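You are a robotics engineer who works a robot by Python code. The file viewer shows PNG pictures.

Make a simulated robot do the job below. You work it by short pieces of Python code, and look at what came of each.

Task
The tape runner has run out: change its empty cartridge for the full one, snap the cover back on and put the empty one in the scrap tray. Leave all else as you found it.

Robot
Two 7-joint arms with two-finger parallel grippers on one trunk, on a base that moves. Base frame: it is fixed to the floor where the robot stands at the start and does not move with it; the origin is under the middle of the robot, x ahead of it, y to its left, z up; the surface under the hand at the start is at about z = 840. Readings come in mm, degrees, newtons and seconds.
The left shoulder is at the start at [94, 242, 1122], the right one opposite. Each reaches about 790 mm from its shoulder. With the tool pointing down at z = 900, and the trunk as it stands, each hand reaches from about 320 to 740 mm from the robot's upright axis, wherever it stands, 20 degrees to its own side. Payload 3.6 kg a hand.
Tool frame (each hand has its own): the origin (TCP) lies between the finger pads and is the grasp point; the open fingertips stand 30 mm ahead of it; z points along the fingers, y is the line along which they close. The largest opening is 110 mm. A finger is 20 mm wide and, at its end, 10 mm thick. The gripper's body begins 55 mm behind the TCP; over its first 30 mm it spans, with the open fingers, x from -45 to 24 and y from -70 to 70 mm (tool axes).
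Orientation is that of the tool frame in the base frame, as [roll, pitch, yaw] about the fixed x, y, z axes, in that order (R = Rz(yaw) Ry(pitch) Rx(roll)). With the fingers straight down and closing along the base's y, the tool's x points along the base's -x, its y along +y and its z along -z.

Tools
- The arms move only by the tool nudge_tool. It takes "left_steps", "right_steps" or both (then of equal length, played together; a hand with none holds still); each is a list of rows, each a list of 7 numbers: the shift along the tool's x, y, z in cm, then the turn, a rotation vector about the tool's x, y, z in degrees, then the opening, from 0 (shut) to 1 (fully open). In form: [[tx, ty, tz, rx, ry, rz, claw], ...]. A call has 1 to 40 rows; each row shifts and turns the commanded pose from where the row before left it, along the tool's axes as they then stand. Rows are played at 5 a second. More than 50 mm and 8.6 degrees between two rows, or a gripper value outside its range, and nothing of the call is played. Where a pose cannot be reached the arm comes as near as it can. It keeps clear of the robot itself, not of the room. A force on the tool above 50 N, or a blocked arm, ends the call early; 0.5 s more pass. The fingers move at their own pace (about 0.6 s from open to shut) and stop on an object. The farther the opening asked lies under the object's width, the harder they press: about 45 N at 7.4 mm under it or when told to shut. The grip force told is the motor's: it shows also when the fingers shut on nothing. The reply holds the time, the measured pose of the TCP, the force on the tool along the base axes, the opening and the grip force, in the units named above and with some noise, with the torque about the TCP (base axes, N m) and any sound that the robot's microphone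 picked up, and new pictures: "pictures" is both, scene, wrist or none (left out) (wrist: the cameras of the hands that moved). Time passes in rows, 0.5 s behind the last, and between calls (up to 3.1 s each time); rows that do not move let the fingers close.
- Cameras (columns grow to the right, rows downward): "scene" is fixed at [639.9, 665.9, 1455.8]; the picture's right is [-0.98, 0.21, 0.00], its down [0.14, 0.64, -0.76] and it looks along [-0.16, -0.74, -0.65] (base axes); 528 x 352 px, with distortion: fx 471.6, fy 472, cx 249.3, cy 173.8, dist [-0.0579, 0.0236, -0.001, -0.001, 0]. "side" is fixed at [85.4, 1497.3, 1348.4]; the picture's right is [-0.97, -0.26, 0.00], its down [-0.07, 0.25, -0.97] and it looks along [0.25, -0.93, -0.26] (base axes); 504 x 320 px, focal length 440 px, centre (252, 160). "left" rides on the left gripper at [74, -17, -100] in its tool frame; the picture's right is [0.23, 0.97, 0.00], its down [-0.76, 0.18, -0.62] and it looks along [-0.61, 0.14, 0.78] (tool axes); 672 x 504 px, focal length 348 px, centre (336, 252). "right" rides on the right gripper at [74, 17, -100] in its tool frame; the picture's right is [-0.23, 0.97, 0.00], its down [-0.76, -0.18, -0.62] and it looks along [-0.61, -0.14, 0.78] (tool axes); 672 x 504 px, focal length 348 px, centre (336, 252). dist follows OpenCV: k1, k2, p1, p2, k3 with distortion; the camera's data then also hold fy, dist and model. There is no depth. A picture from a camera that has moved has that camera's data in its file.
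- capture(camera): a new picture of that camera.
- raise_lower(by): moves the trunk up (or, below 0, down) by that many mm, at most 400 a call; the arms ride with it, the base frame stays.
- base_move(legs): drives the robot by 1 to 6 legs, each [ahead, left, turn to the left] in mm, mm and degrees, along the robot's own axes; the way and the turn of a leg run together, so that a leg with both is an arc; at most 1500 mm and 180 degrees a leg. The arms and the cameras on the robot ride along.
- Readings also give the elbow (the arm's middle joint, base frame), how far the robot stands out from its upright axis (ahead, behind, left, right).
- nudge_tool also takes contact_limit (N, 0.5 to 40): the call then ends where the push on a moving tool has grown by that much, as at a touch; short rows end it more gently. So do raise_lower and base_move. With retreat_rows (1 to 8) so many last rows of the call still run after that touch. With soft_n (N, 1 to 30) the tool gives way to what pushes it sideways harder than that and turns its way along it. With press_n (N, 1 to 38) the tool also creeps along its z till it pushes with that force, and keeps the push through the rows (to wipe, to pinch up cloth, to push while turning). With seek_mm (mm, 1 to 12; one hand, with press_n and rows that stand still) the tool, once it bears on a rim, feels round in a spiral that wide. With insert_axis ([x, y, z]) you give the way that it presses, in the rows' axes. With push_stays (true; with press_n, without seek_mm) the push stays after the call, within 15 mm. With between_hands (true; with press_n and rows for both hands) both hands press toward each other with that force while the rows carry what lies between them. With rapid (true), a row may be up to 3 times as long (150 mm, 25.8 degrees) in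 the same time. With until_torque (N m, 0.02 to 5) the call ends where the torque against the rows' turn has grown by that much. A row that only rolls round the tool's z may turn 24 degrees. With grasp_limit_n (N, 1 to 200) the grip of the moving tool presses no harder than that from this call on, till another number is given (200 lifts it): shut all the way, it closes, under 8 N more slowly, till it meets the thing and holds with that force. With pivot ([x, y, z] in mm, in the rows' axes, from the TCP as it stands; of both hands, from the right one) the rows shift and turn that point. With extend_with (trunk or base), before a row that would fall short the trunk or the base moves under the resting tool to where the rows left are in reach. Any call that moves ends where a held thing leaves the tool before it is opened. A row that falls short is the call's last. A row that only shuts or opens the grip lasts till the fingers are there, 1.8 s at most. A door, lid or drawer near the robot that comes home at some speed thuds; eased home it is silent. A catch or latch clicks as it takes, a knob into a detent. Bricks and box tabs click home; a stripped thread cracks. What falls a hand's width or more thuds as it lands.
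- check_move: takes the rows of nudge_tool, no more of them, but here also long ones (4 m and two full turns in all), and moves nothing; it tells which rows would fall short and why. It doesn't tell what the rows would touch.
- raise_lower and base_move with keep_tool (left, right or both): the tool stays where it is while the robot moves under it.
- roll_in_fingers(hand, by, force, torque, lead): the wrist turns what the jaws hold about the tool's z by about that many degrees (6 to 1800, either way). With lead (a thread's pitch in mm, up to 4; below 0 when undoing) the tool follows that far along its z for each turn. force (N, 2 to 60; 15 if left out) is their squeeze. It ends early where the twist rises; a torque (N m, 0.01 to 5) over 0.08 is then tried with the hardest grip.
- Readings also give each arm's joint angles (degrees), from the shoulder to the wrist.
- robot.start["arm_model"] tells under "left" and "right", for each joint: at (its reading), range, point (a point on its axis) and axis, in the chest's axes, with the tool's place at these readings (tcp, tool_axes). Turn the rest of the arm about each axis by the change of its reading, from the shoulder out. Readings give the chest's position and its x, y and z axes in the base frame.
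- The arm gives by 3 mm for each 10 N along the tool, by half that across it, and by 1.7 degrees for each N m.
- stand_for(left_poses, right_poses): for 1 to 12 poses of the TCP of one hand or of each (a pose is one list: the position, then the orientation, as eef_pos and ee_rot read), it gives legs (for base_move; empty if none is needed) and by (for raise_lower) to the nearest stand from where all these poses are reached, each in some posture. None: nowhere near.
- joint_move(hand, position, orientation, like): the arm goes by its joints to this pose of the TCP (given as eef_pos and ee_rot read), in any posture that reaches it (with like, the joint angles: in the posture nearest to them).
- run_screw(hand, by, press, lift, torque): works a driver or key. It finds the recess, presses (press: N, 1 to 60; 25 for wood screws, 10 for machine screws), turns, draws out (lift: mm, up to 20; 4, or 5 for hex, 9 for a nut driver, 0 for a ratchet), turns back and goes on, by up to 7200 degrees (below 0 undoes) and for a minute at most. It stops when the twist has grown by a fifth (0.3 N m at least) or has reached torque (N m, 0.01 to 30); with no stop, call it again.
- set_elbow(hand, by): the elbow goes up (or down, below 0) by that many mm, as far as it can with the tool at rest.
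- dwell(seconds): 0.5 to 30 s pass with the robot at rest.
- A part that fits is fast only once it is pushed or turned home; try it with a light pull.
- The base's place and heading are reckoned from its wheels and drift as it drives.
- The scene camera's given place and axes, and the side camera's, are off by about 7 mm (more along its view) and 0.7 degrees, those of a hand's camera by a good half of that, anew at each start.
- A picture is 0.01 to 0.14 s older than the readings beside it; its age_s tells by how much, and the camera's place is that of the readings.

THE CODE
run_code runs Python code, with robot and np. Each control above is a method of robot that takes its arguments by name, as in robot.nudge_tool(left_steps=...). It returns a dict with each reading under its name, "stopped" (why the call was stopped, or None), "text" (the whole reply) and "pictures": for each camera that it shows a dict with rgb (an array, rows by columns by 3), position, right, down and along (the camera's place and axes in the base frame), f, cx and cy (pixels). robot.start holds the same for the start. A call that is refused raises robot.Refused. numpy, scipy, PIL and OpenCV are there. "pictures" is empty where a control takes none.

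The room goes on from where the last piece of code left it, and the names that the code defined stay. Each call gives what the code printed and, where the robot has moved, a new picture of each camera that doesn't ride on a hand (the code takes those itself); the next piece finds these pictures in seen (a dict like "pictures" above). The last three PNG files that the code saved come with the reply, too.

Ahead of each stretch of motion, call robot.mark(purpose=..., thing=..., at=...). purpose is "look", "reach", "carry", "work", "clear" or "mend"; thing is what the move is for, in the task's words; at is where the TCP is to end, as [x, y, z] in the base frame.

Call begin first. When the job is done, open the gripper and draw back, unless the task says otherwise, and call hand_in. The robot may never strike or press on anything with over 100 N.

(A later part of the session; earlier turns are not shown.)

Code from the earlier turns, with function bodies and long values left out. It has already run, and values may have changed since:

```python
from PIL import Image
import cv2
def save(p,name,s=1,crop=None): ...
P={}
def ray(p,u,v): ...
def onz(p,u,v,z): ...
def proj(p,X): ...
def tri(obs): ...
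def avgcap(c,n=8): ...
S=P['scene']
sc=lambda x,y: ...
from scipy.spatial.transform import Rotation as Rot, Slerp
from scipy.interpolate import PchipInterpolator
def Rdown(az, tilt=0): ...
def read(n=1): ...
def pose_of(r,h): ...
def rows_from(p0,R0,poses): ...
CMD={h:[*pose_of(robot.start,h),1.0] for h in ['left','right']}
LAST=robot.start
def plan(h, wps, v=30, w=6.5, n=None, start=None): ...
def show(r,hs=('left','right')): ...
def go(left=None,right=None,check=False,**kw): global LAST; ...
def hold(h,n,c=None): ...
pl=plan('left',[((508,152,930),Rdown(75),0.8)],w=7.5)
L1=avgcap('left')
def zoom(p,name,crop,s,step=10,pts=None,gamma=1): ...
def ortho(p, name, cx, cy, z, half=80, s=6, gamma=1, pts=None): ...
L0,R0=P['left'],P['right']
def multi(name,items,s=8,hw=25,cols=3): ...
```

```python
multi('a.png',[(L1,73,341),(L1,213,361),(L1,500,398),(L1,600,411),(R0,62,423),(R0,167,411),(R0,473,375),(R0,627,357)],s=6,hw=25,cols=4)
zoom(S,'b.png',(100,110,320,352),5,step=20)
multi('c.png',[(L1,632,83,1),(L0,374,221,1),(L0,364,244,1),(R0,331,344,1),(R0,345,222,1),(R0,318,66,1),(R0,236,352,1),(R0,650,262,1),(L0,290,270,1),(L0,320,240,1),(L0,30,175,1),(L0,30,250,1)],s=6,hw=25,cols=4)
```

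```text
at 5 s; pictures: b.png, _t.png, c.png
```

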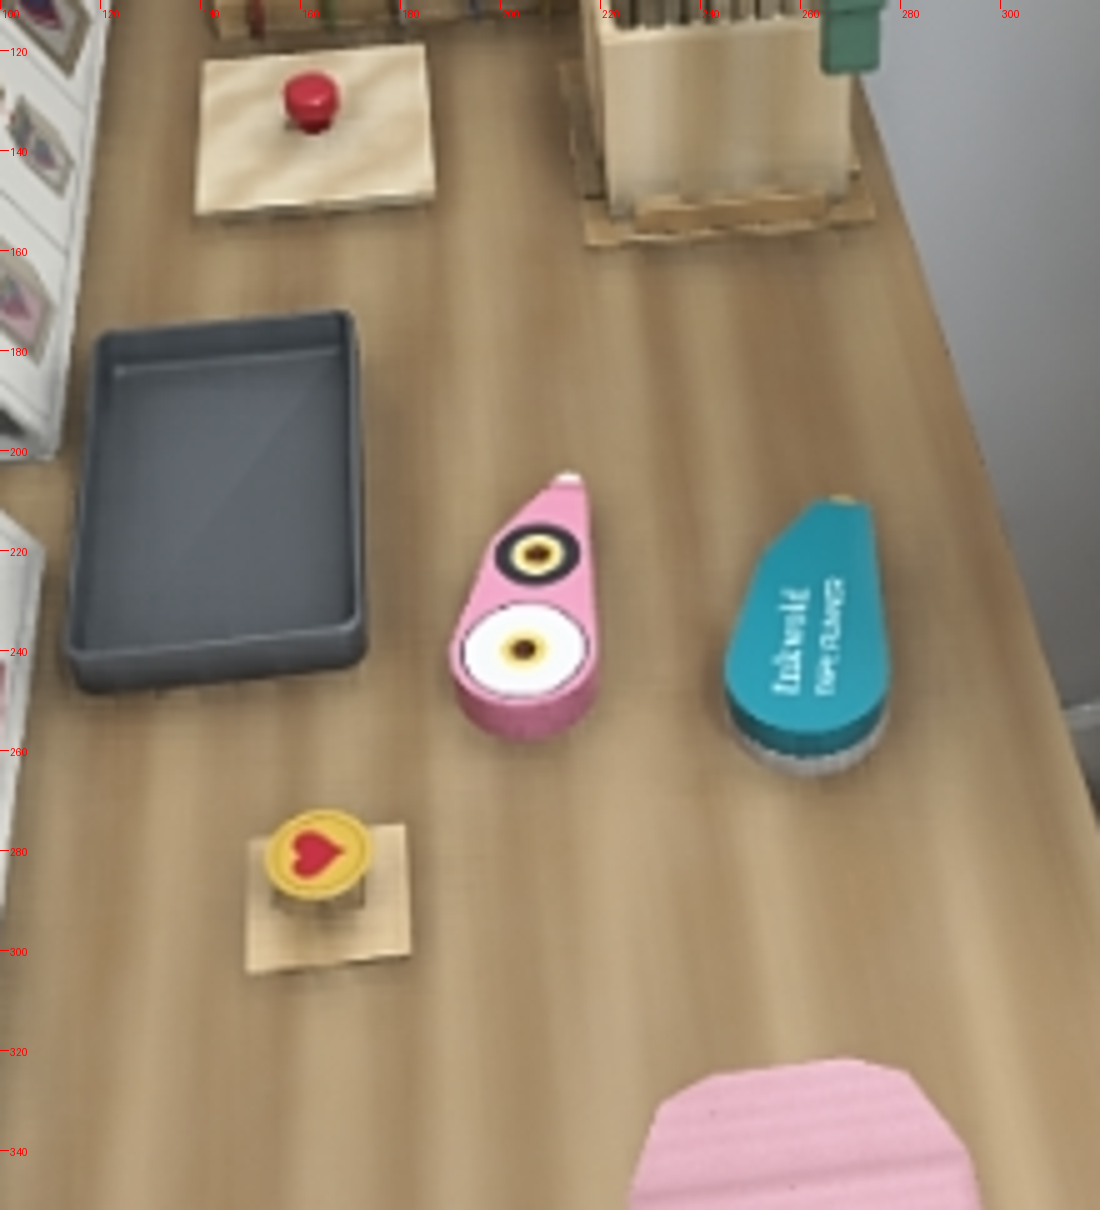

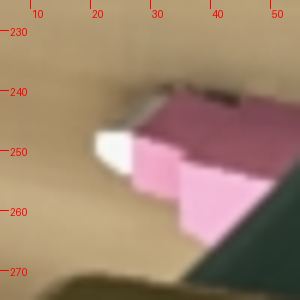

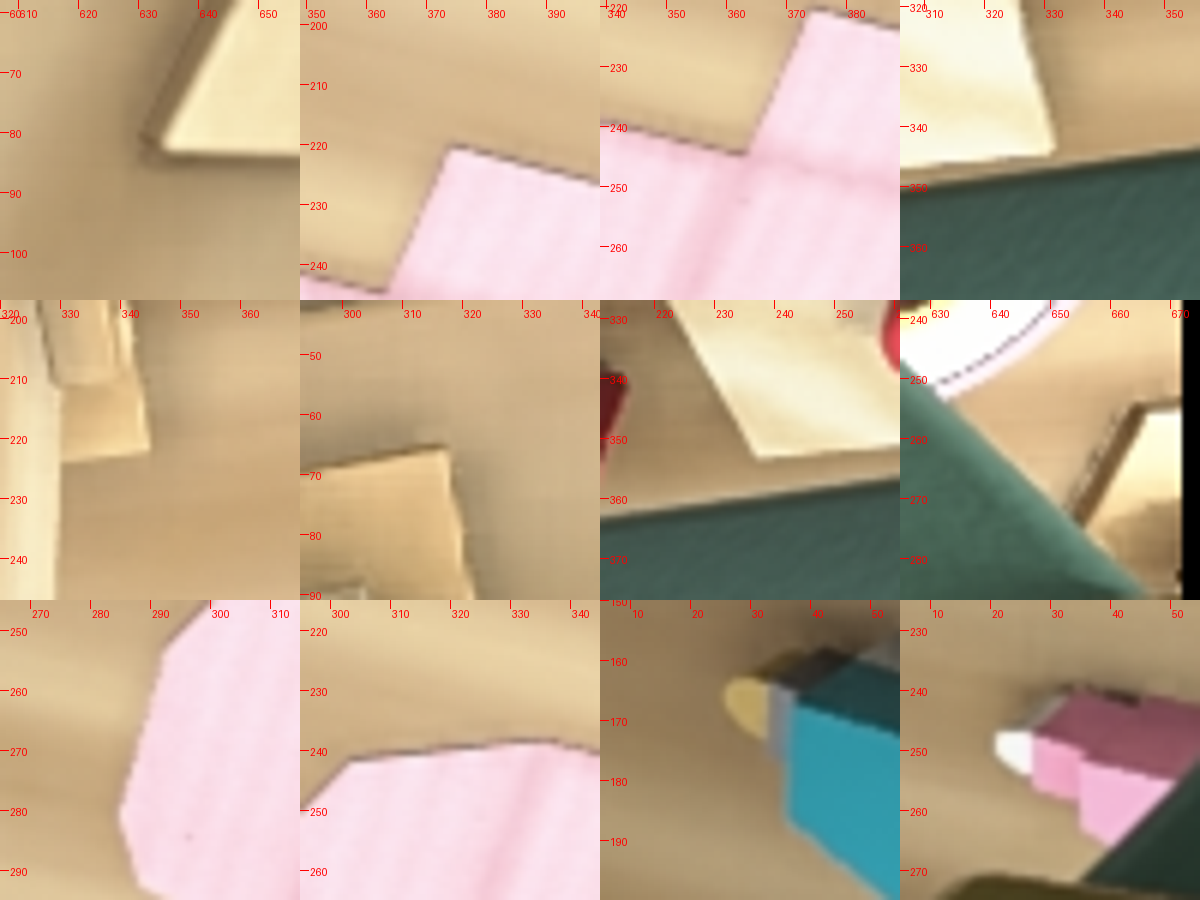

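View /workdir/runs/start0/a.png

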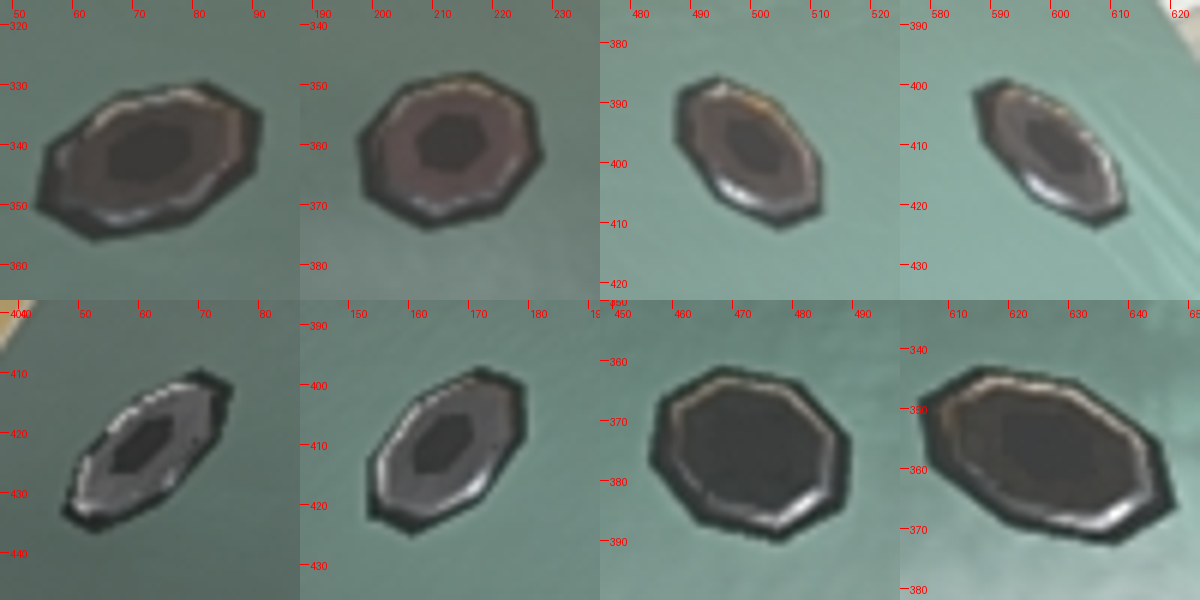

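```python
from scipy.optimize import least_squares
def camR(p):
    M=np.c_[p['right'],p['down'],p['along']]; U,_,Vt=np.linalg.svd(M); return U@Vt
def nom(h):
    s=1 if h=='left' else -1
    return np.array([73.6,-17.2*s,-100.]),camR({'right':[0.2275*s,0.9738,0],'down':[-0.7614,0.1779*s,-0.6234],'along':[-0.6071,0.1418*s,0.7819]})
def tcp_of(p,h):
    t,M=nom(h); R=camR(p)@M.T; return np.asarray(p['position'])-R@t,Rot.from_matrix(R)
def corr(p,d):
    M=camR(p); q=dict(p); q['position']=np.asarray(p['position'])+M@d[:3]; M2=M@Rot.from_rotvec(d[3:6],degrees=True).as_matrix()
    q['right'],q['down'],q['along']=M2.T; return q
def toolcam(h):
    t,M=nom(h); return {'position':t,'right':M[:,0],'down':M[:,1],'along':M[:,2],'f':347.5,'cx':336.,'cy':252.}
L1=avgcap('left',12); R0=avgcap('right',12)
print(tcp_of(L1,'left')[0],tcp_of(L1,'left')[1].as_euler('xyz',degrees=True),tcp_of(R0,'right')[0],tcp_of(R0,'right')[1].as_euler('xyz',degrees=True),tcp_of(L0,'left')[0])
V={'L0':(L0,'left'),'L1':(L1,'left'),'R0':(R0,'right'),'S':(S,'scene')}
OBS={'A':{'L1':(292.2,259.3),'L0':(37.0,167.0),'R0':(622.5,85),'S':(273.8,211)},
'B':{'L1':(322.5,265.5),'L0':(35.7,186.7),'R0':(605,116.7),'S':(263.3,209.6)},
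'C':{'L1':(360.5,237),'R0':(630.3,144.2),'S':(253,220)},
'hub1':{'L1':(516,195.7),'R0':(626.8,235),'S':(204.8,239.9)},
'plate':{'L1':(633.8,83),'R0':(666,255),'S':(180.9,274.8)},
'lid1':{'R0':(332,344),'S':(139,152.6)},'lid2':{'R0':(237,353.3),'S':(140.8,122.3)},
'box1':{'R0':(345.2,222),'S':(217.3,158.2)},'box2':{'R0':(317.5,65.7),'S':(275,152.5)},
'c1':{'L0':(284.7,280.5),'S':(243,324.7)},'c2':{'L0':(292,253),'S':(269.4,321.5)},'c3':{'L0':(303.3,241.5),'S':(281.3,324.3)},'c4':{'L0':(288,292.7),'S':(232.2,330.5)}}
FING=[('left',110.0,[(199.5,154.5),(200,197.5),(469,211.3),(450.3,245.3)]),('left',88.2,[(228,160.5),(226.7,202.5),(445.5,206),(428,241.3)]),('right',110.0,[(204.5,212.5),(224,248.8),(481.5,157.3),(480,201)])]
SCR={'left':[(72.8,342.6),(213.2,361),(499.7,398.2),(600.0,411.4)],'right':[(61.5,423.0),(166.3,411.0),(472.9,375.6),(626.4,357.8)]}
EXTRA=[]
def bundle(verbose=True):
    names=list(OBS); X0=[tri([(V[k][0],*uv) for k,uv in OBS[n].items()])[0] for n in names]
    vs=[k for k in V if V[k][1]!='scene']
    x0=np.r_[np.zeros(18),[30,10,0],[24,-62,45,25],np.zeros(6*len(vs)),np.ravel(X0)]
    def un(x):
        D={'left':x[:6],'right':x[6:12],'scene':x[12:18]}; E=dict(zip(vs,x[25:25+6*len(vs)].reshape(-1,6)))
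        return D,x[18:21],x[21:25],E,dict(zip(names,x[25+6*len(vs):].reshape(-1,3)))
    def res(x,pr=False):
        D,f,s,E,X=un(x); o=[]
        C={k:corr(p,D[h]+E.get(k,0)) for k,(p,h) in V.items()}
        for n in names:
            for k,uv in OBS[n].items():
                e=proj(C[k],X[n])-uv; o+=list(e/0.5)
                if pr and np.abs(e).max()>0.7: print(n,k,e)
        for h,op,uv in FING:
            e=proj(corr(toolcam(h),D[h]),[[a*f[1],b*(op/2+f[2]),f[0]] for b in(-1,1) for a in(1,-1)])-uv; o+=list(e.ravel()/0.6)
            if pr: print(h,op,e.ravel())
        for h,uv in SCR.items():
            e=proj(corr(toolcam(h),D[h]),[[s[0],y,s[1]] for y in(-s[2],-s[3],s[3],s[2])])-uv; o+=list(e.ravel()/0.6)
            if pr: print(h,'scr',e.ravel())
        for h in ['left','right']: o+=list(D[h]/[2.3,2.3,3.5,.3,.3,.3])
        o+=list(D['scene']/[4,4,7,.5,.5,.5]); o+=list((f-[30,10,0])/[1,0.7,0.5])
        for k in vs:o+=list(E[k]/[.3,.3,.3,.07,.07,.07])
        o+=[(X['A'][2]-X['B'][2])/.1,(X['A'][2]-X['C'][2])/.1]+[(X['c1'][2]-X[k][2])/.2 for k in['c2','c3','c4']]+[(X['lid1'][2]-X['lid2'][2])/.1,(X['box1'][2]-X['box2'][2])/.1]
        for fn in EXTRA:o+=list(fn(X,D,f))
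        return np.array(o)
    sol=least_squares(res,x0,loss='soft_l1'); D,f,s,E,X=un(sol.x); sd=np.sqrt(np.diag(np.linalg.inv(sol.jac.T@sol.jac))); SD=un(sd)
    if verbose:
        res(sol.x,True); print(sol.cost,D,SD[0],f,s,sep='\n')
        for n in names: print(n,X[n],SD[4][n])
    return D,X,{k:corr(p,D[h]+E.get(k,0)) for k,(p,h) in V.items()}
D,X,C=bundle()
```

```text
[508.11 151.28 931.86] [-179.85   -0.16   75.1 ] [461.45 -81.95 999.68] [ 179.98   -0.09 -179.99] [ 388.28  302.05 1009.87]
plate R0 [-0.09  0.76]
left 110.0 [-0.15 -0.06  0.17 -0.19  0.24 -0.14 -0.35  0.36]
left 88.2 [ 0.42  0.05  0.17 -0.02 -0.07  0.15 -0.26  0.06]
right 110.0 [-0.04  0.81 -0.14 -0.2   0.04 -0.54  0.12 -0.14]
left scr [ 0.   -0.07 -0.07 -0.13  0.06  0.14  0.08  0.05]
right scr [-0.08  0.11  0.23 -0.04  0.02 -0.05 -0.11  0.02]
17.06861256053532
{'left': array([ 0.65, -3.07,  1.51, -0.71, -0.31, -0.07]), 'right': array([-0.99, -3.35,  5.09, -0.18, -0.23, -0.36]), 'scene': array([-1.58, -1.53,  9.08,  0.12, -0.39, -0.04])}
{'left': array([0.31, 1.04, 1.52, 0.19, 0.12, 0.06]), 'right': array([0.3 , 1.03, 1.5 , 0.19, 0.11, 0.08]), 'scene': array([3.35, 3.38, 3.56, 0.23, 0.23, 0.22])}
[28.99  9.61  0.88]
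[ 23.22 -64.96  46.07  25.25]
A [478.33  90.04 864.49] [0.49 0.47 1.75]
B [496.54  84.26 864.51] [0.47 0.48 1.75]
C [520.13 105.56 864.47] [0.5  0.53 1.75]
hub1 [605.95 128.24 859.65] [0.68 0.54 1.84]
plate [652.24 181.05 845.75] [1.   0.59 1.93]
lid1 [ 706.73 -145.98  851.25] [1.61 1.12 2.45]
lid2 [ 699.63 -258.6   851.26] [1.71 1.64 2.45]
box1 [549.66 -97.   848.29] [1.02 0.72 2.31]
box2 [429.67 -89.32 848.29] [0.6  0.59 2.31]
c1 [573.58 288.5  843.84] [1.09 0.74 2.09]
c2 [534.75 290.71 843.83] [0.97 0.7  2.09]
c3 [518.48 299.06 843.8 ] [0.99 0.69 2.09]
c4 [590.75 294.46 843.87] [1.16 0.76 2.1 ]
at 5 s; pictures: none, as the robot has not moved
```

```python
from scipy.ndimage import map_coordinates
def samp(p,Xs):
    uv=proj(p,Xs)-0.5; a=np.asarray(p['rgb'],float)
    return np.stack([map_coordinates(a[...,k],[uv[...,1],uv[...,0]],order=1) for k in range(3)],-1)
def edge(p,X0,n,rng=2.5,fn=None):
    t=np.linspace(-rng,rng,int(rng*20)+1); c=samp(p,X0+t[:,None]*n)
    from scipy.ndimage import gaussian_filter1d as gf
    g=np.linalg.norm(gf(c,3,axis=0,order=1),axis=1) if fn is None else -gf(fn(c),3,order=1)
    i=np.argmax(g); return X0+t[i]*n,g[i]
def circ(p,c,r,z,angs,rng=2.5,fn=None):
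    pts=[]
    for a in np.radians(angs):
        n=np.array([np.cos(a),np.sin(a),0]); pts.append(edge(p,np.r_[c[:2],z]+r*n,n,rng,fn)[0])
    pts=np.array(pts); s=least_squares(lambda x:np.linalg.norm(pts[:,:2]-x[:2],axis=1)-x[2],[*c[:2],r],loss='soft_l1',f_scale=.15)
    return s.x,np.std(s.fun),pts
teal=lambda c:c[:,2]-c[:,0]
cc,sd,pts=circ(C['L1'],(517,158),27.5,864.5,np.arange(-10,160,5),fn=teal); print(cc,sd)
ab=X['B']-X['A']; print('axis',np.degrees(np.arctan2(ab[1],ab[0]))+90)
def hgt(p,u,v,c):
    from scipy.optimize import brentq
    return brentq(lambda z:np.linalg.norm(onz(p,u,v,z)[:2]-c[:2])-c[2],820,868)
print([hgt(C['L1'],355,v,cc) for v in(78.5,83.7,91)])
print([hgt(C['S'],261.5,v,cc) for v in(265,261,256.2)])
ortho(C['L1'],'c.png',505,135,864.5,half=70,s=7,pts=pts)
# side wall seen from the first left picture
u=np.array([np.cos(np.radians(81.5)),np.sin(np.radians(81.5)),0])
zoom(L0,'a.png',(20,140,160,230),8,pts=[proj(C['L0'],X['A']+u*t-[0,0,h]) for t in range(0,60,5) for h in(0,12,21)])
```

```text
[516.54 159.3   27.02] 0.10847707784806451
axis 72.40180783756834
[841.649118930678, 851.7632388271743, 864.4673804604214]
[841.8845259255146, 852.0736806934433, 864.0621433920925]
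at 5 s; pictures: c.png, a.png
```

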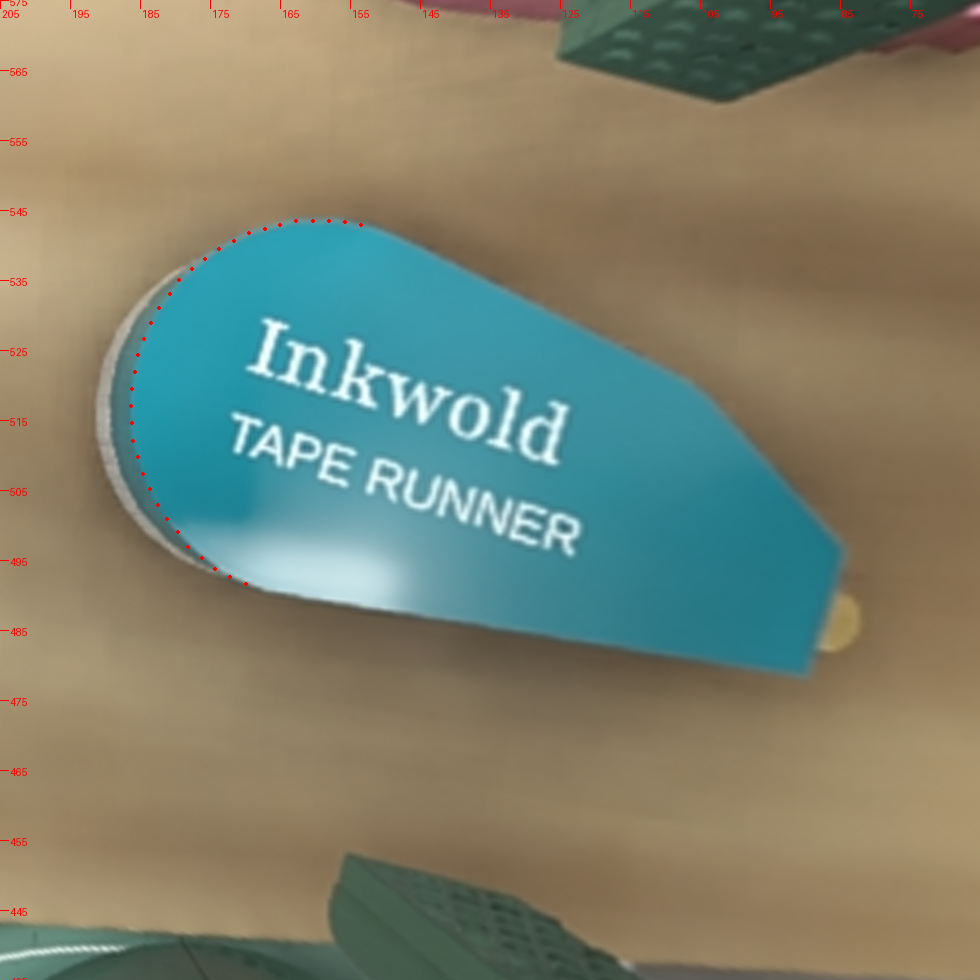

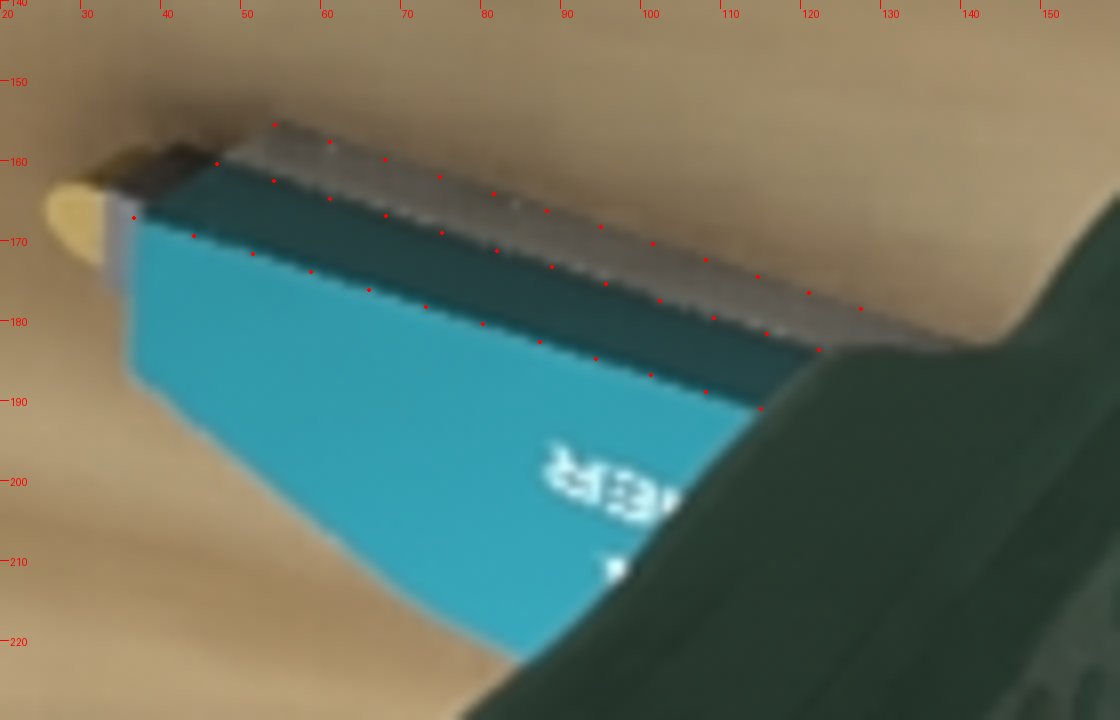

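```python
AZ=72.4; ax=np.array([np.cos(np.radians(AZ)),np.sin(np.radians(AZ)),0])
G=np.r_[cc[:2],884.]-5*ax
pl=plan('left',[((G[0],G[1],898),Rdown(AZ),0.64)],v=12)
go(left=pl,check=True)
robot.mark(purpose='reach',thing='cover of the tape runner',at=G.tolist())
r=go(left=pl)
L2=avgcap('left',12); print(tcp_of(L2,'left')[0],tcp_of(L2,'left')[1].as_euler('xyz',degrees=True))
save(L2,'l.png',2)
c2=corr(L2,D['left'])
print({n:proj(c2,X[n]) for n in ['A','B','C','hub1','plate']})
multi('a.png',[(L2,*proj(c2,X[n]),1) for n in ['A','B','C','hub1']],s=10,hw=20,cols=2)
```

```text
every row is in reach
t 6.7 stopped None
left [514.6, 154.7, 899.1] [-179.9, 0.0, 72.6] F [-0.1, -0.3, 0.1] T [-0.03, -0.01, -0.01] open 70.4 0.0 J [-65.7, 146.8, 67.3, 100.2, 123.0, -86.6, -18.5]
right [461.3, -82.3, 1000.1] [179.9, -0.1, -180.0] F [0.5, 0.0, 0.1] T [0.0, -0.03, 0.0] open 110.0 0.0 J [121.7, 26.6, -101.1, 106.6, -104.4, 100.2, -133.6]
  | left joints allow a turn about the tool's z of: [150.0, -190.0]
[512.93 154.66 898.61] [-179.91   -0.05   72.56]
{'A': array([283.25, 303.57]), 'B': array([317.04, 309.01]), 'C': array([357.55, 279.41]), 'hub1': array([535.42, 228.66]), 'plate': array([674.98,  95.58])}
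at 7 s; pictures: scene, side, l.png, _t.png, a.png
```

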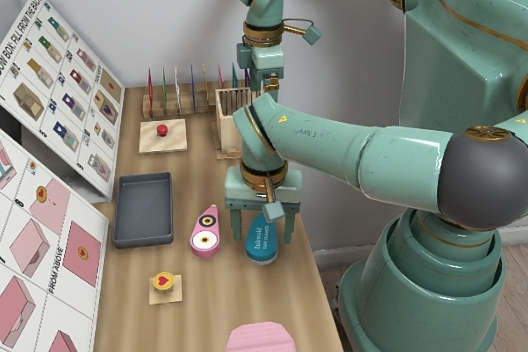

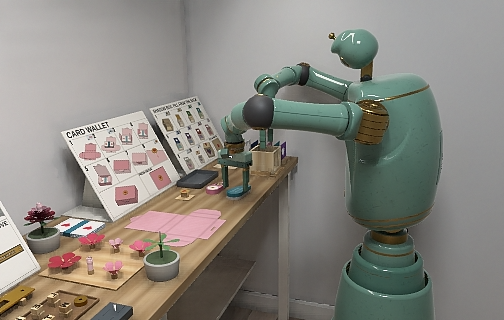

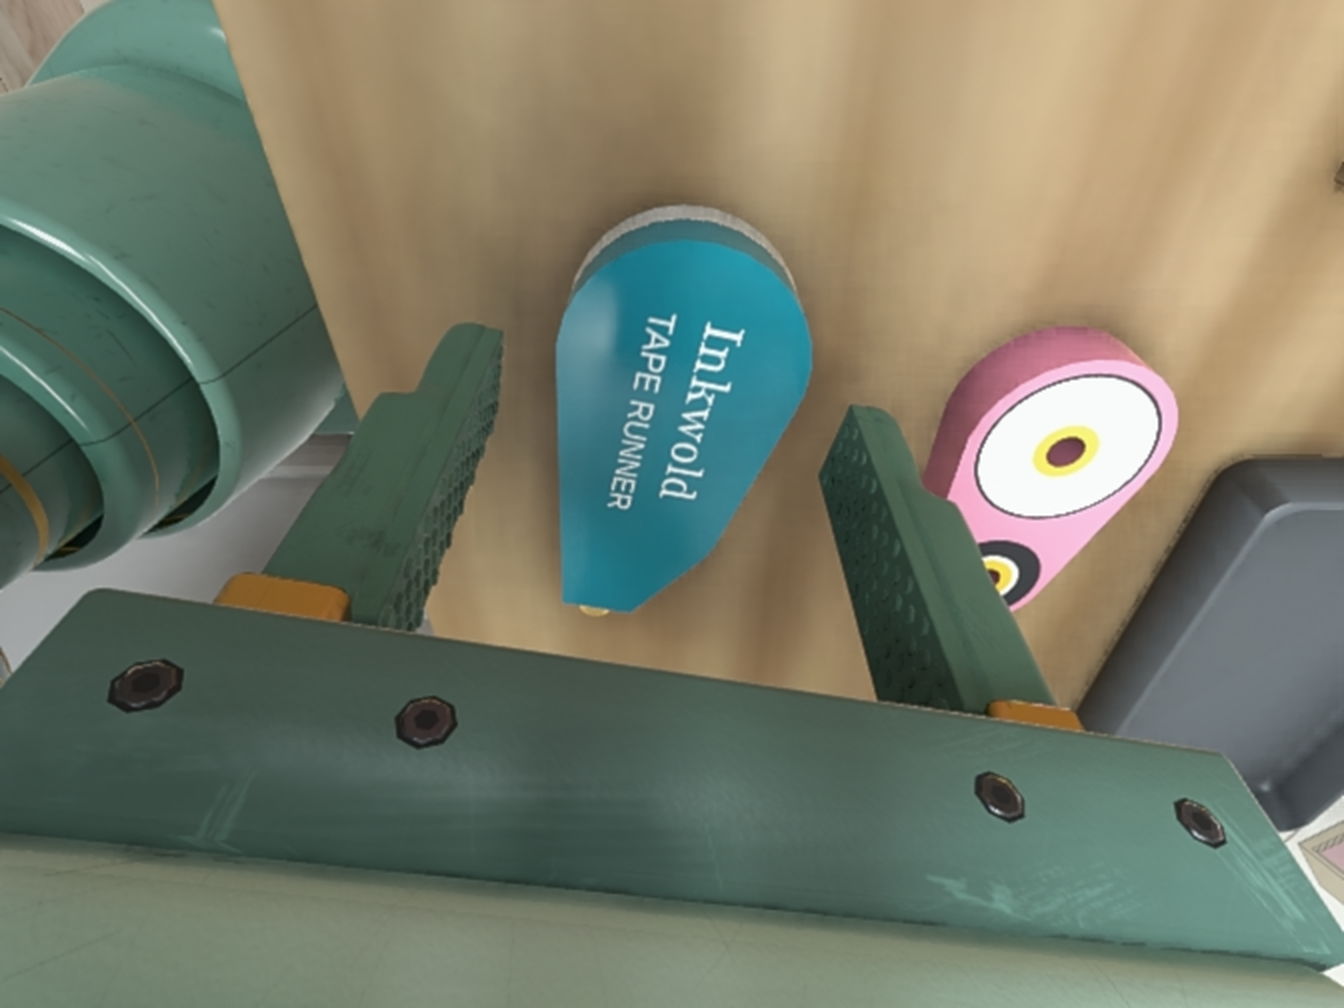

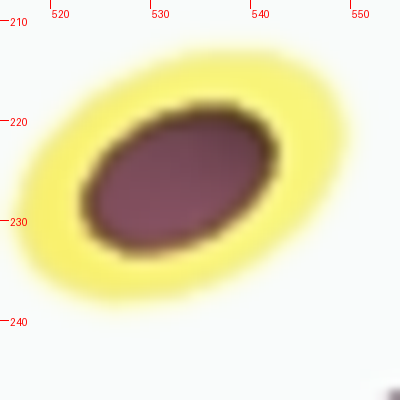

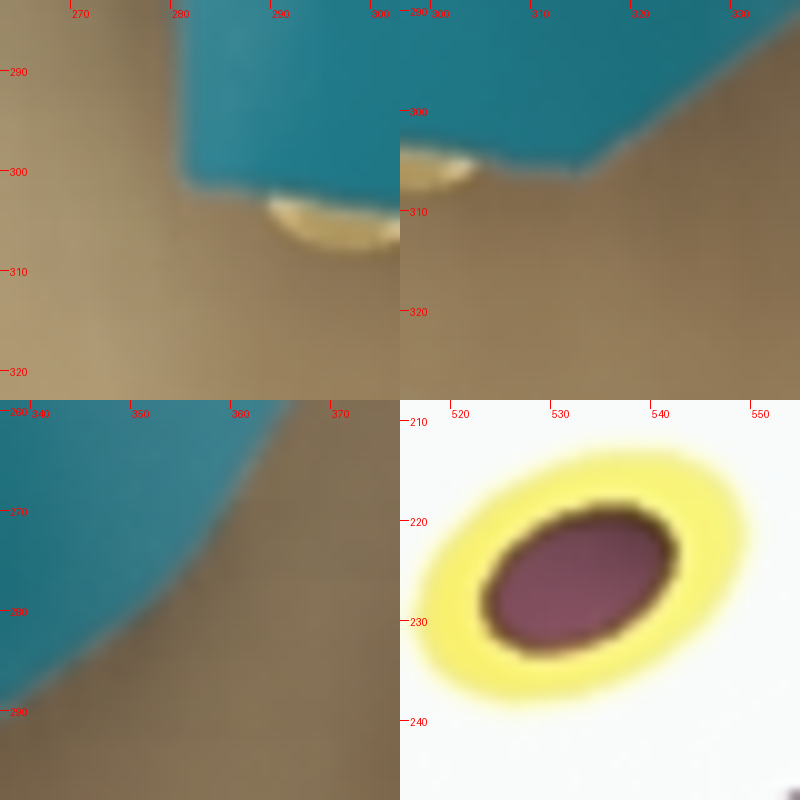

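```python
for i in range(4):
    p=robot.capture(camera='left')['pictures']['left']; print(p['position'],np.round(p['along'],4).tolist(),p['age_s'],np.asarray(p['rgb']).mean())
def fk(h,J,r):
    m=robot.start['arm_model'][h]; T=np.eye(4)
    for j,a0,pt,a in zip(J,m['at'],m['point'],m['axis']):
        R=Rot.from_rotvec(np.radians(j-a0)*np.array(a)/np.linalg.norm(a)).as_matrix(); A=np.eye(4);A[:3,:3]=R;A[:3,3]=pt-R@pt; T=T@A
    Cx=np.array(r['chest axes']).T
    return r['chest position']+Cx@(T[:3,:3]@m['tcp']+T[:3,3]),Rot.from_matrix(Cx@T[:3,:3]@np.array(m['tool_axes']).T)
print(LAST['text'])
def at(p,h,q,Q):
    t,M=nom(h); p=dict(p); p['position']=q+Q.apply(t); p['right'],p['down'],p['along']=(Q.as_matrix()@M).T; return p
E_=lambda *a:Rot.from_euler('xyz',a,degrees=True)
V['L0']=(at(L0,'left',np.array([388.5,302.4,1009.2]),E_(-180,-.05,-180)),'left')
V['L1']=(at(L1,'left',np.array([508.4,152.0,931.1]),E_(-179.9,-.05,75.1)),'left')
V['L2']=(at(L2,'left',np.array([514.6,154.7,899.0]),E_(-179.9,0,72.55)),'left')
V['R0']=(at(R0,'right',np.array([461.2,-82.4,1000.1]),E_(179.92,-.07,-180)),'right')
OBS['A']['L2']=(280.8,301.7);OBS['B']['L2']=(315.4,306.6);OBS['C']['L2']=(355,277);OBS['hub1']['L2']=(533,225.8)
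D,X,C=bundle()
```

```text
[518.7 229.9 998.7] [-0.0476, -0.6207, -0.7827] 0.113 123.78001877834467
[518.7 229.9 998.7] [-0.0476, -0.6207, -0.7827] 0.113 135.55885554453263
[518.7 229.9 998.7] [-0.0476, -0.6207, -0.7827] 0.113 109.62361229213907
[518.7 229.9 998.7] [-0.0476, -0.6207, -0.7827] 0.113 112.56286119771983
t: 6.7
left_eef_pos: [514.6, 154.7, 899.1]
left_ee_rot: [-179.9, 0.0, 72.6]
left_force: [-0.1, -0.3, 0.1]
left_ft_torque: [-0.03, -0.01, -0.01]
left_opening: 70.4
left_finger_force: 0.0
left_joint angles: [-65.7, 146.8, 67.3, 100.2, 123.0, -86.6, -18.5]
left_elbow: [366.9, 389.0, 1167.1]
right_eef_pos: [461.3, -82.3, 1000.1]
right_ee_rot: [179.9, -0.1, -180.0]
right_force: [0.5, 0.0, 0.1]
right_ft_torque: [0.0, -0.03, 0.0]
right_opening: 110.0
right_finger_force: 0.0
right_joint angles: [121.7, 26.6, -101.1, 106.6, -104.4, 100.2, -133.6]
right_elbow: [370.3, -354.9, 1217.4]
left joints allow a turn about the tool's z of: [150.0, -190.0]
trunk travel left (down, up): [-240.0, 524.0]
robot x, y, heading: [-1.5, 0.1, 0.1]
stands out: [575.0, 271.0, 463.0, 418.0]
chest position: [74.8, 0.7, 1126.8]
chest axes: [[0.9782, 0.0, -0.2076], [0.0, 1.0, 0.0], [0.2076, 0.0, 0.9782]]
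left 110.0 [-0.14 -0.1   0.15 -0.23  0.27 -0.14 -0.3   0.36]
left 88.2 [ 0.52  0.03  0.24 -0.04 -0.11  0.14 -0.28  0.04]
right 110.0 [-0.03  0.85 -0.17 -0.16  0.06 -0.49  0.18 -0.09]
left scr [-0.   -0.06 -0.06 -0.12  0.07  0.14  0.04  0.04]
right scr [-0.08  0.05  0.19 -0.07  0.01 -0.03 -0.08  0.07]
17.172075692356522
{'left': array([ 0.56, -2.82,  1.9 , -0.63, -0.28, -0.06]), 'right': array([-0.89, -3.09,  5.47, -0.08, -0.26, -0.38]), 'scene': array([-1.57, -0.79,  7.49,  0.11, -0.41, -0.02])}
{'left': array([0.3 , 1.08, 1.55, 0.18, 0.11, 0.06]), 'right': array([0.29, 1.07, 1.53, 0.16, 0.11, 0.07]), 'scene': array([3.35, 3.23, 3.47, 0.22, 0.23, 0.21])}
[28.86  9.57  0.71]
[ 22.92 -64.78  46.    25.21]
A [478.56  90.36 863.39] [0.36 0.44 1.77]
B [496.97  84.63 863.39] [0.35 0.44 1.77]
C [520.48 105.95 863.37] [0.35 0.47 1.77]
hub1 [606.64 128.65 858.44] [0.57 0.5  1.83]
plate [652.9  181.52 844.57] [0.9  0.55 1.93]
lid1 [ 707.71 -146.81  849.82] [1.53 1.09 2.41]
lid2 [ 700.54 -259.86  849.82] [1.63 1.59 2.41]
box1 [550.24 -97.64 846.8 ] [0.95 0.7  2.3 ]
box2 [429.65 -89.92 846.8 ] [0.55 0.58 2.3 ]
c1 [574.04 288.93 842.15] [1.03 0.7  2.08]
c2 [535.18 291.14 842.14] [0.92 0.67 2.09]
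c3 [518.9  299.5  842.11] [0.92 0.65 2.09]
c4 [591.24 294.9  842.17] [1.1  0.72 2.09]
at 7 s; pictures: none, as the robot has not moved
```

```python
cc,sd,pts=circ(C['L2'],(517,159),27.2,X['A'][2],np.arange(-10,160,5),fn=teal); print(cc,sd)
G=np.r_[cc[:2],882.]-5*ax; print(G)
for z in [882,870,850]:
    go(left=plan('left',[((G[0],G[1],z),Rdown(AZ),0.64)],v=8),check=True)
for t in [(515,155,882,72.4),(605,124,876,75),(698,50,885,80),(560,20,876,72.4)]:
    print(t); go(right=[(np.array(t[:3],float),Rdown(t[3]),1)],check=True)
def ik(h,p,R,J0,r=None,dz=0,wj=.02):
    r=dict(r or LAST); r['chest position']=np.array(r['chest position'])+[0,0,dz]
    rg=np.array(robot.start['arm_model'][h]['range']); J0=np.clip(J0,rg[:,0]+.1,rg[:,1]-.1)
    def f(J):
        q,Q=fk(h,J,r); return np.r_[q-p,3*(Q*R.inv()).as_rotvec(degrees=True),wj*(J-J0)]
    s=least_squares(f,J0,bounds=(rg[:,0],rg[:,1])); return s.x,np.linalg.norm(s.fun[:6])
for dz in [0,-40,-80,-120]:
    print(dz,ik('left',G-[0,0,12],Rdown(AZ),np.array(LAST['left_joint angles']),dz=dz))
```

```text
[517.11 159.94  27.01] 0.074600634469449
[515.6  155.17 882.  ]
left hand would fall short: row 4 (row 4: joint 1, 2 at its end (1 is at the shoulder); short by 4.0 mm and 0.0 degrees; another posture of the arm reaches the last pose; with extend_with the robot looks for a place from which the rows are in reach)
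left hand would fall short: row 4 (row 4: joint 1, 2 at its end (1 is at the shoulder); short by 7.0 mm and 0.0 degrees; another posture of the arm reaches the last pose; with extend_with the robot looks for a place from which the rows are in reach)
left hand would fall short: row 4, 6, 9 (row 4: joint 1, 2 at its end (1 is at the shoulder); short by 8.0 mm and 0.0 degrees; another posture of the arm reaches the last pose; with extend_with the robot looks for a place from which the rows are in reach)
(515, 155, 882, 72.4)
right hand would fall short: row 1 (row 1: the arm would meet the other arm; short by 118.0 mm and 46.0 degrees; the last pose is in reach with the trunk moved by -200.0 mm; with extend_with the robot looks for a place from which the rows are in reach)
(605, 124, 876, 75)
right hand would fall short: row 1 (row 1: the arm would meet the other arm; short by 135.0 mm and 50.0 degrees; the last pose is in reach with the trunk moved by -200.0 mm; with extend_with the robot looks for a place from which the rows are in reach)
(698, 50, 885, 80)
right hand would fall short: row 1 (row 1: the arm is stretched; short by 74.0 mm and 25.0 degrees; no clear posture reaches the last pose from here; it does with the base 100.0 mm ahead and 0.0 to the left and the trunk moved by -150.0; with extend_with the robot looks for a place from which the rows are in reach)
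(560, 20, 876, 72.4)
every row is in reach
0 (array([-66.  , 147.  ,  62.42, 100.52, 118.66, -78.27, -21.62]), np.float64(6.428205073620727))
-40 (array([-64.57, 146.88,  67.69,  99.82, 124.61, -87.64, -18.74]), np.float64(0.0005067795169354219))
-80 (array([-59.79, 146.64,  68.6 ,  99.9 , 130.66, -91.66, -18.23]), np.float64(0.002120140318601891))
-120 (array([-55.12, 146.77,  69.42,  98.96, 136.91, -95.89, -17.89]), np.float64(0.003920197800831572))
at 7 s; pictures: scene, side
```

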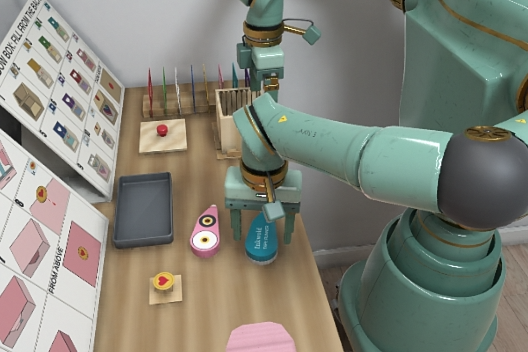

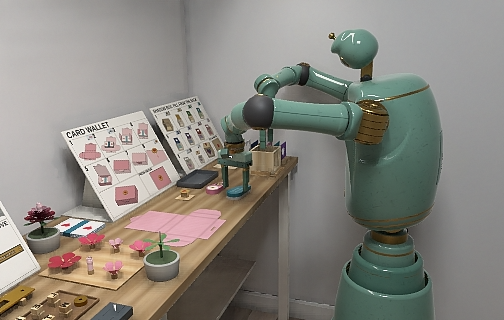

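```python
pz=lambda x,y,z,az,t=0:[x,y,z,*map(float,Rdown(az,t).as_euler('xyz',degrees=True))]
RP=[(515,155,878,72.4),(605,124,873,75),(698,50,880,85),(560,20,873,72.4)]
print(robot.stand_for(right_poses=[pz(*t) for t in RP])['text'])
print('edge',onz(C['S'],280,140,840),onz(C['S'],320,275,840))
for dx in [80,100,110]:
    r=dict(LAST); r['chest position']=np.array(r['chest position'])+[dx,0,0]
    print(dx)
    for t in [(515,155,870,72.4),(500,300,960,72.4)]: print('  L',ik('left',np.array(t[:3]),Rdown(t[3]),np.array(LAST['left_joint angles']),r))
    for t in RP+[(461,-82,1000,180)]: print('  R',ik('right',np.array(t[:3]),Rdown(t[3]),np.array([110,27,-100,70,-100,90,-50]),r))
```

```text
legs: [[150.0, 150.0, 0.0]]
by: 0.0
edge [ 405.82 -139.96  840.  ] [435.56 225.31 840.  ]
80
  L (array([-66.  , 142.36,  63.37, 118.41, 112.68, -81.27,  -5.73]), np.float64(0.006654764806153511))
  L (array([ -52.68,  113.18,   65.98,  124.31,  129.23, -101.41,  -21.13]), np.float64(0.005966966160322566))
  R (array([ 104.26,  -16.8 , -103.73,   69.82, -110.34,   92.33,  -14.36]), np.float64(0.008287438569009879))
  R (array([ 102.68,  -17.08, -106.39,   50.24, -106.44,   92.93,  -36.77]), np.float64(0.01192426820226014))
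  R (array([  99.29,  -20.62, -108.17,   18.23, -104.65,   98.87,  -77.1 ]), np.float64(0.17382960777404596))
  R (array([ 105.01,    7.06, -104.74,   88.75, -113.24,   90.3 ,  -18.23]), np.float64(0.010119386923861594))
  R (array([ 126.54,   28.85, -101.86,  123.69, -100.  ,   94.29, -117.54]), np.float64(0.011194614748253093))
100
  L (array([-66.  , 141.26,  63.36, 122.85, 111.07, -81.68,  -1.87]), np.float64(0.008059518378782502))
  L (array([ -52.04,  110.47,   66.15,  128.74,  129.33, -102.61,  -18.59]), np.float64(0.006859620587196196))
  R (array([ 104.27,  -16.21, -103.12,   74.6 , -111.63,   92.4 ,  -10.05]), np.float64(0.009602091365252967))
  R (array([ 103.37,  -14.79, -105.77,   58.04, -107.54,   92.09,  -30.9 ]), np.float64(0.0074044852866058))
  R (array([ 102.5 ,  -11.93, -107.76,   39.44, -104.23,   94.78,  -63.61]), np.float64(0.02864901584316856))
  R (array([ 104.84,    7.94, -104.24,   93.57, -114.77,   90.66,  -14.22]), np.float64(0.011595000619293633))
  R (array([ 126.59,   29.04, -100.57,  127.54,  -99.9 ,   94.11, -113.58]), np.float64(0.010652109687329226))
110
  L (array([-66.  , 140.8 ,  63.31, 125.02, 110.27, -81.87,   0.08]), np.float64(0.008761946302299397))
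  L (array([ -51.81,  109.1 ,   66.33,  130.91,  129.45, -103.29,  -17.32]), np.float64(0.0073216841789206025))
  R (array([ 104.22,  -16.03, -102.83,   76.81, -112.29,   92.5 ,   -7.98]), np.float64(0.010279362359971065))
  R (array([ 103.61,  -13.88, -105.48,   61.46, -108.13,   91.8 ,  -28.23]), np.float64(0.006518190511133374))
  R (array([ 103.29,   -9.65, -107.52,   45.5 , -104.53,   93.74,  -59.53]), np.float64(0.01979850058102398))
  R (array([ 104.71,    8.29, -103.99,   95.87, -115.55,   90.91,  -12.27]), np.float64(0.012283563749349096))
  R (array([ 126.58,   29.04,  -99.86,  129.41,  -99.83,   94.02, -111.56]), np.float64(0.010406818955916067))
at 7 s; pictures: scene, side
```

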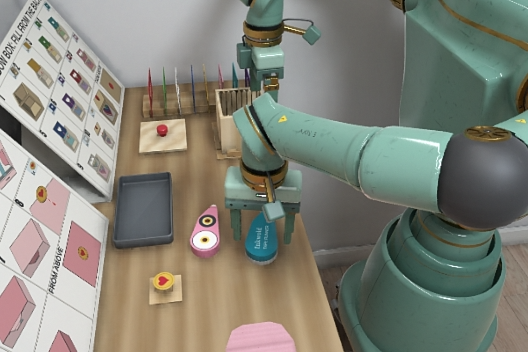

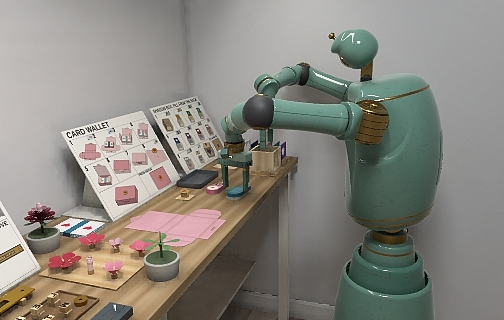

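```python
robot.mark(purpose='reach',thing='cover of the tape runner',at=G.tolist())
r=robot.base_move(legs=[[105,10,0]],keep_tool='both'); LAST=r; print(r['text'])
L3=avgcap('left',8); print(tcp_of(L3,'left')[0])
save(L3,'l.png',1.5)
```

```text
t: 9.6
left_eef_pos: [511.9, 154.8, 898.2]
left_ee_rot: [-179.9, 0.0, 72.5]
left_force: [0.4, 0.4, 0.1]
left_ft_torque: [-0.01, -0.01, 0.0]
left_opening: 70.4
left_finger_force: 0.1
left_joint angles: [-61.5, 142.4, 64.5, 124.6, 116.5, -83.3, 0.2]
left_elbow: [452.4, 422.8, 1186.3]
right_eef_pos: [458.9, -81.8, 1000.1]
right_ee_rot: [179.9, -0.1, -180.0]
right_force: [0.5, 0.2, 0.1]
right_ft_torque: [0.0, 0.02, -0.02]
right_opening: 110.0
right_finger_force: 0.0
right_joint angles: [122.3, 31.6, -95.9, 129.6, -104.1, 99.8, -114.6]
right_elbow: [459.2, -369.5, 1218.0]
trunk travel left (down, up): [-239.0, 524.0]
robot x, y, heading: [104.2, 10.5, -0.1]
stands out: [470.0, 293.0, 483.0, 442.0]
chest position: [176.7, 10.0, 1127.4]
chest axes: [[0.9782, -0.0009, -0.2076], [0.0009, 1.0, -0.0002], [0.2076, 0.0001, 0.9782]]
[510.41 153.98 898.61]
at 10 s; pictures: scene, side, l.png
```

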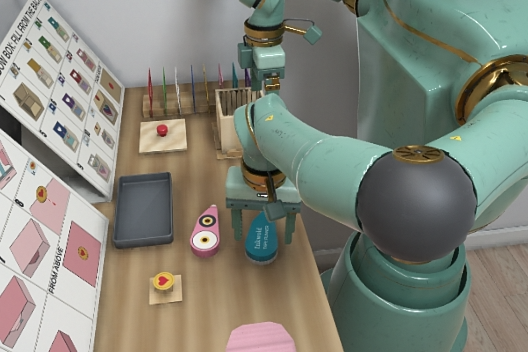

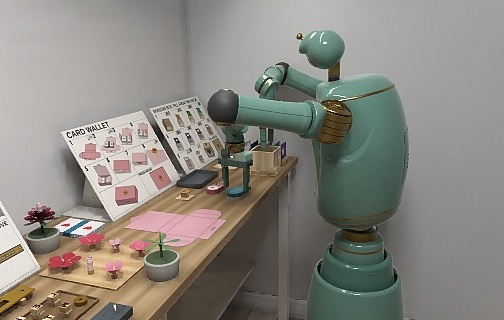

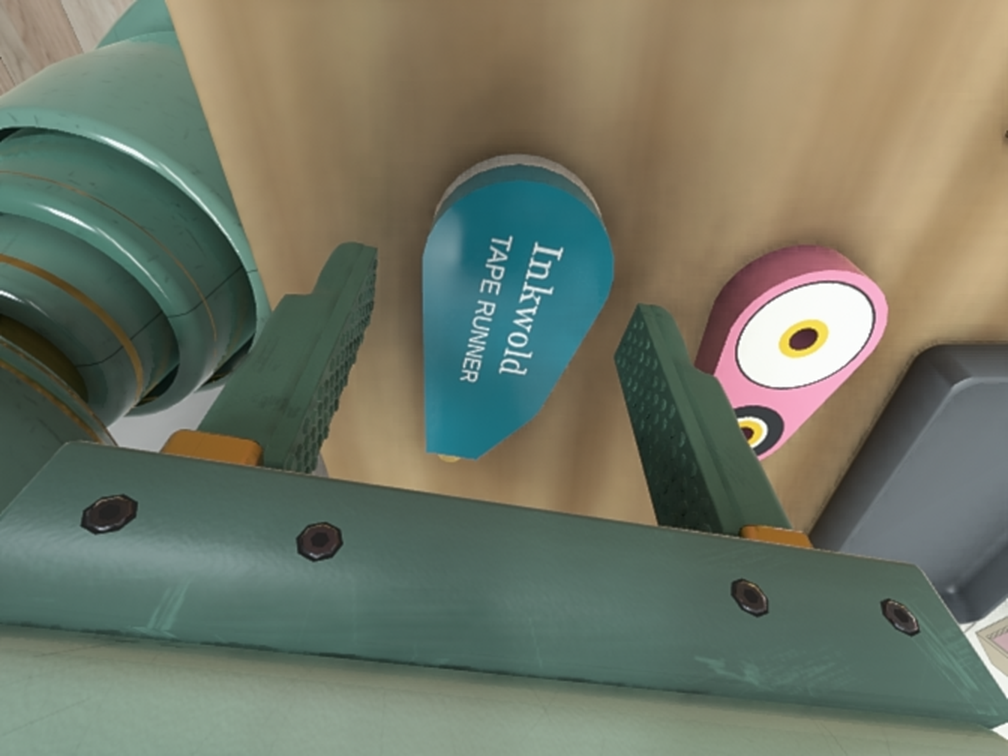

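```python
def Rz(a): return Rot.from_euler('z',a,degrees=True)
ZT=X['A'][2]; O0=np.r_[cc[:2],ZT]; ab=X['B']-X['A']; AZ0=np.degrees(np.arctan2(ab[1],ab[0]))+90
loc=lambda P_:Rz(-AZ0).apply(P_-O0)
print(AZ0,[loc(X[k]) for k in 'ABC'])
def outline(Rr,corners,step=3):
    # corners from the +y side round the nose to the -y side; x points to the back
    def tang(P_,s):
        d=np.linalg.norm(P_); a=np.arctan2(P_[1],P_[0])%(2*np.pi)-s*np.arccos(Rr/d); return a
    cs=[np.array(c[:2],float) for c in corners]; a1=tang(cs[0],1); a2=tang(cs[-1],-1)-2*np.pi
    pts=[];ns=[]
    for a in np.arange(a2,a1,step/Rr): n=np.array([np.cos(a),np.sin(a),0]); pts.append(Rr*n);ns.append(n)
    ch=[Rr*np.array([np.cos(a1),np.sin(a1)])]+cs+[Rr*np.array([np.cos(a2),np.sin(a2)])]
    for a,b in zip(ch,ch[1:]):
        L=np.linalg.norm(b-a);t=(b-a)/L
        for s in np.linspace(2,L-2,max(2,int(L/step))): pts.append(np.r_[a+s*t,0]);ns.append([t[1],-t[0],0])
    return np.array(pts),np.array(ns)
CP,CN=outline(27.0,[loc(X[k]) for k in 'ABC'])
tealn=lambda c:(c[:,2]-c[:,0])
CP=np.array([loc(edge(C['L2'],O0+Rz(AZ0).apply(p),Rz(AZ0).apply(n),1.5,tealn)[0]) for p,n in zip(CP,CN)])
def fitpose(cam,pts,ns,O,R,free=(0,1,5),fn=None,rngs=(4,2,1.2),mask=None):
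    O=np.array(O,float)
    if mask is not None: pts,ns=pts[mask],ns[mask]
    for rng in rngs:
        W=O+R.apply(pts);N=R.apply(ns); Ed=np.array([edge(cam,w,n,rng,fn)[0] for w,n in zip(W,N)]); uv=proj(cam,Ed)
        t=proj(cam,Ed+np.cross(R.apply([0,0,1]),N)*.1)-uv; t/=np.linalg.norm(t,axis=1)[:,None]; nn=np.c_[t[:,1],-t[:,0]]
        def un(x): d=np.zeros(6);d[list(free)]=x; return O+d[:3],Rot.from_rotvec(d[3:],degrees=True)*R
        def f(x): o,r_=un(x); return ((proj(cam,o+r_.apply(pts))-uv)*nn).sum(1)
        s=least_squares(f,np.zeros(len(free)),loss='cauchy',f_scale=.4 if rng<3 else 1.5); O,R=un(s.x)
    return O,R,np.median(np.abs(s.fun))
def cam_now(h,n=8,pose=None):
    p=avgcap(h,n); q,Q=pose or pose_of(LAST,h); return corr(at(p,h,q,Q),D[h])
eul=lambda R:R.as_euler('xyz',degrees=True)
c3=cam_now('left')
for fr in [(0,1,5),(0,1,2,5),(0,1,2,3,4,5)]:
    O,R,e=fitpose(c3,CP,CN,O0,Rz(AZ0),fr,tealn); print(O,eul(R),e)
```

```text
72.71239140651858 [array([-77.89,  16.13,   0.  ]), array([-77.89,  -3.15,   0.  ]), array([-50.55, -19.26,  -0.02])]
[515.88 160.17 863.39] [ 0.    0.   72.78] 0.37486145462533926
[515.91 159.83 862.52] [ 0.    0.   72.67] 0.01208320196068454
[515.91 159.86 862.59] [ 0.1  -0.06 72.68] 0.021754431479729067
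at 10 s; pictures: none, as the robot has not moved
```

```python
for h in CMD: CMD[h][:2]=pose_of(LAST,h)
AZ=72.7; ax=Rz(AZ).apply([1,0,0]); OR=np.array([515.9,159.85,862.55])
G=np.r_[OR[:2],881.4]-5*ax
robot.mark(purpose='reach',thing='cover of the tape runner',at=G.tolist())
pl=plan('left',[(G,Rdown(AZ),0.60)],v=7)
go(left=pl,check=True)
r=go(left=pl+[(G,Rdown(AZ),0.0)]*3,grasp_limit_n=30)
c4=cam_now('left'); O,R,e=fitpose(c4,CP,CN,OR,Rz(AZ),(0,1,2,3,4,5),tealn); print(O,eul(R),e)
save(c4,'l.png',1.5)
```

```text
every row is in reach
t 12.5 stopped None
left [514.6, 155.0, 881.0] [-180.0, 0.0, 72.6] F [-0.1, 0.6, 2.6] T [0.0, 0.06, -0.01] open 53.2 26.8 J [-62.4, 143.4, 61.8, 123.7, 113.0, -79.9, -0.7]
right [458.9, -82.0, 1000.0] [179.9, -0.1, -180.0] F [-1.1, 0.5, -0.2] T [-0.03, -0.03, 0.01] open 110.0 0.1 J [122.4, 31.6, -95.9, 129.6, -104.1, 99.8, -114.6]
  | left joints allow a turn about the tool's z of: [170.0, -170.0]
[516.15 159.9  863.01] [-0.46 -0.19 72.52] 0.17540980481597193
at 13 s; pictures: scene, side, l.png
```

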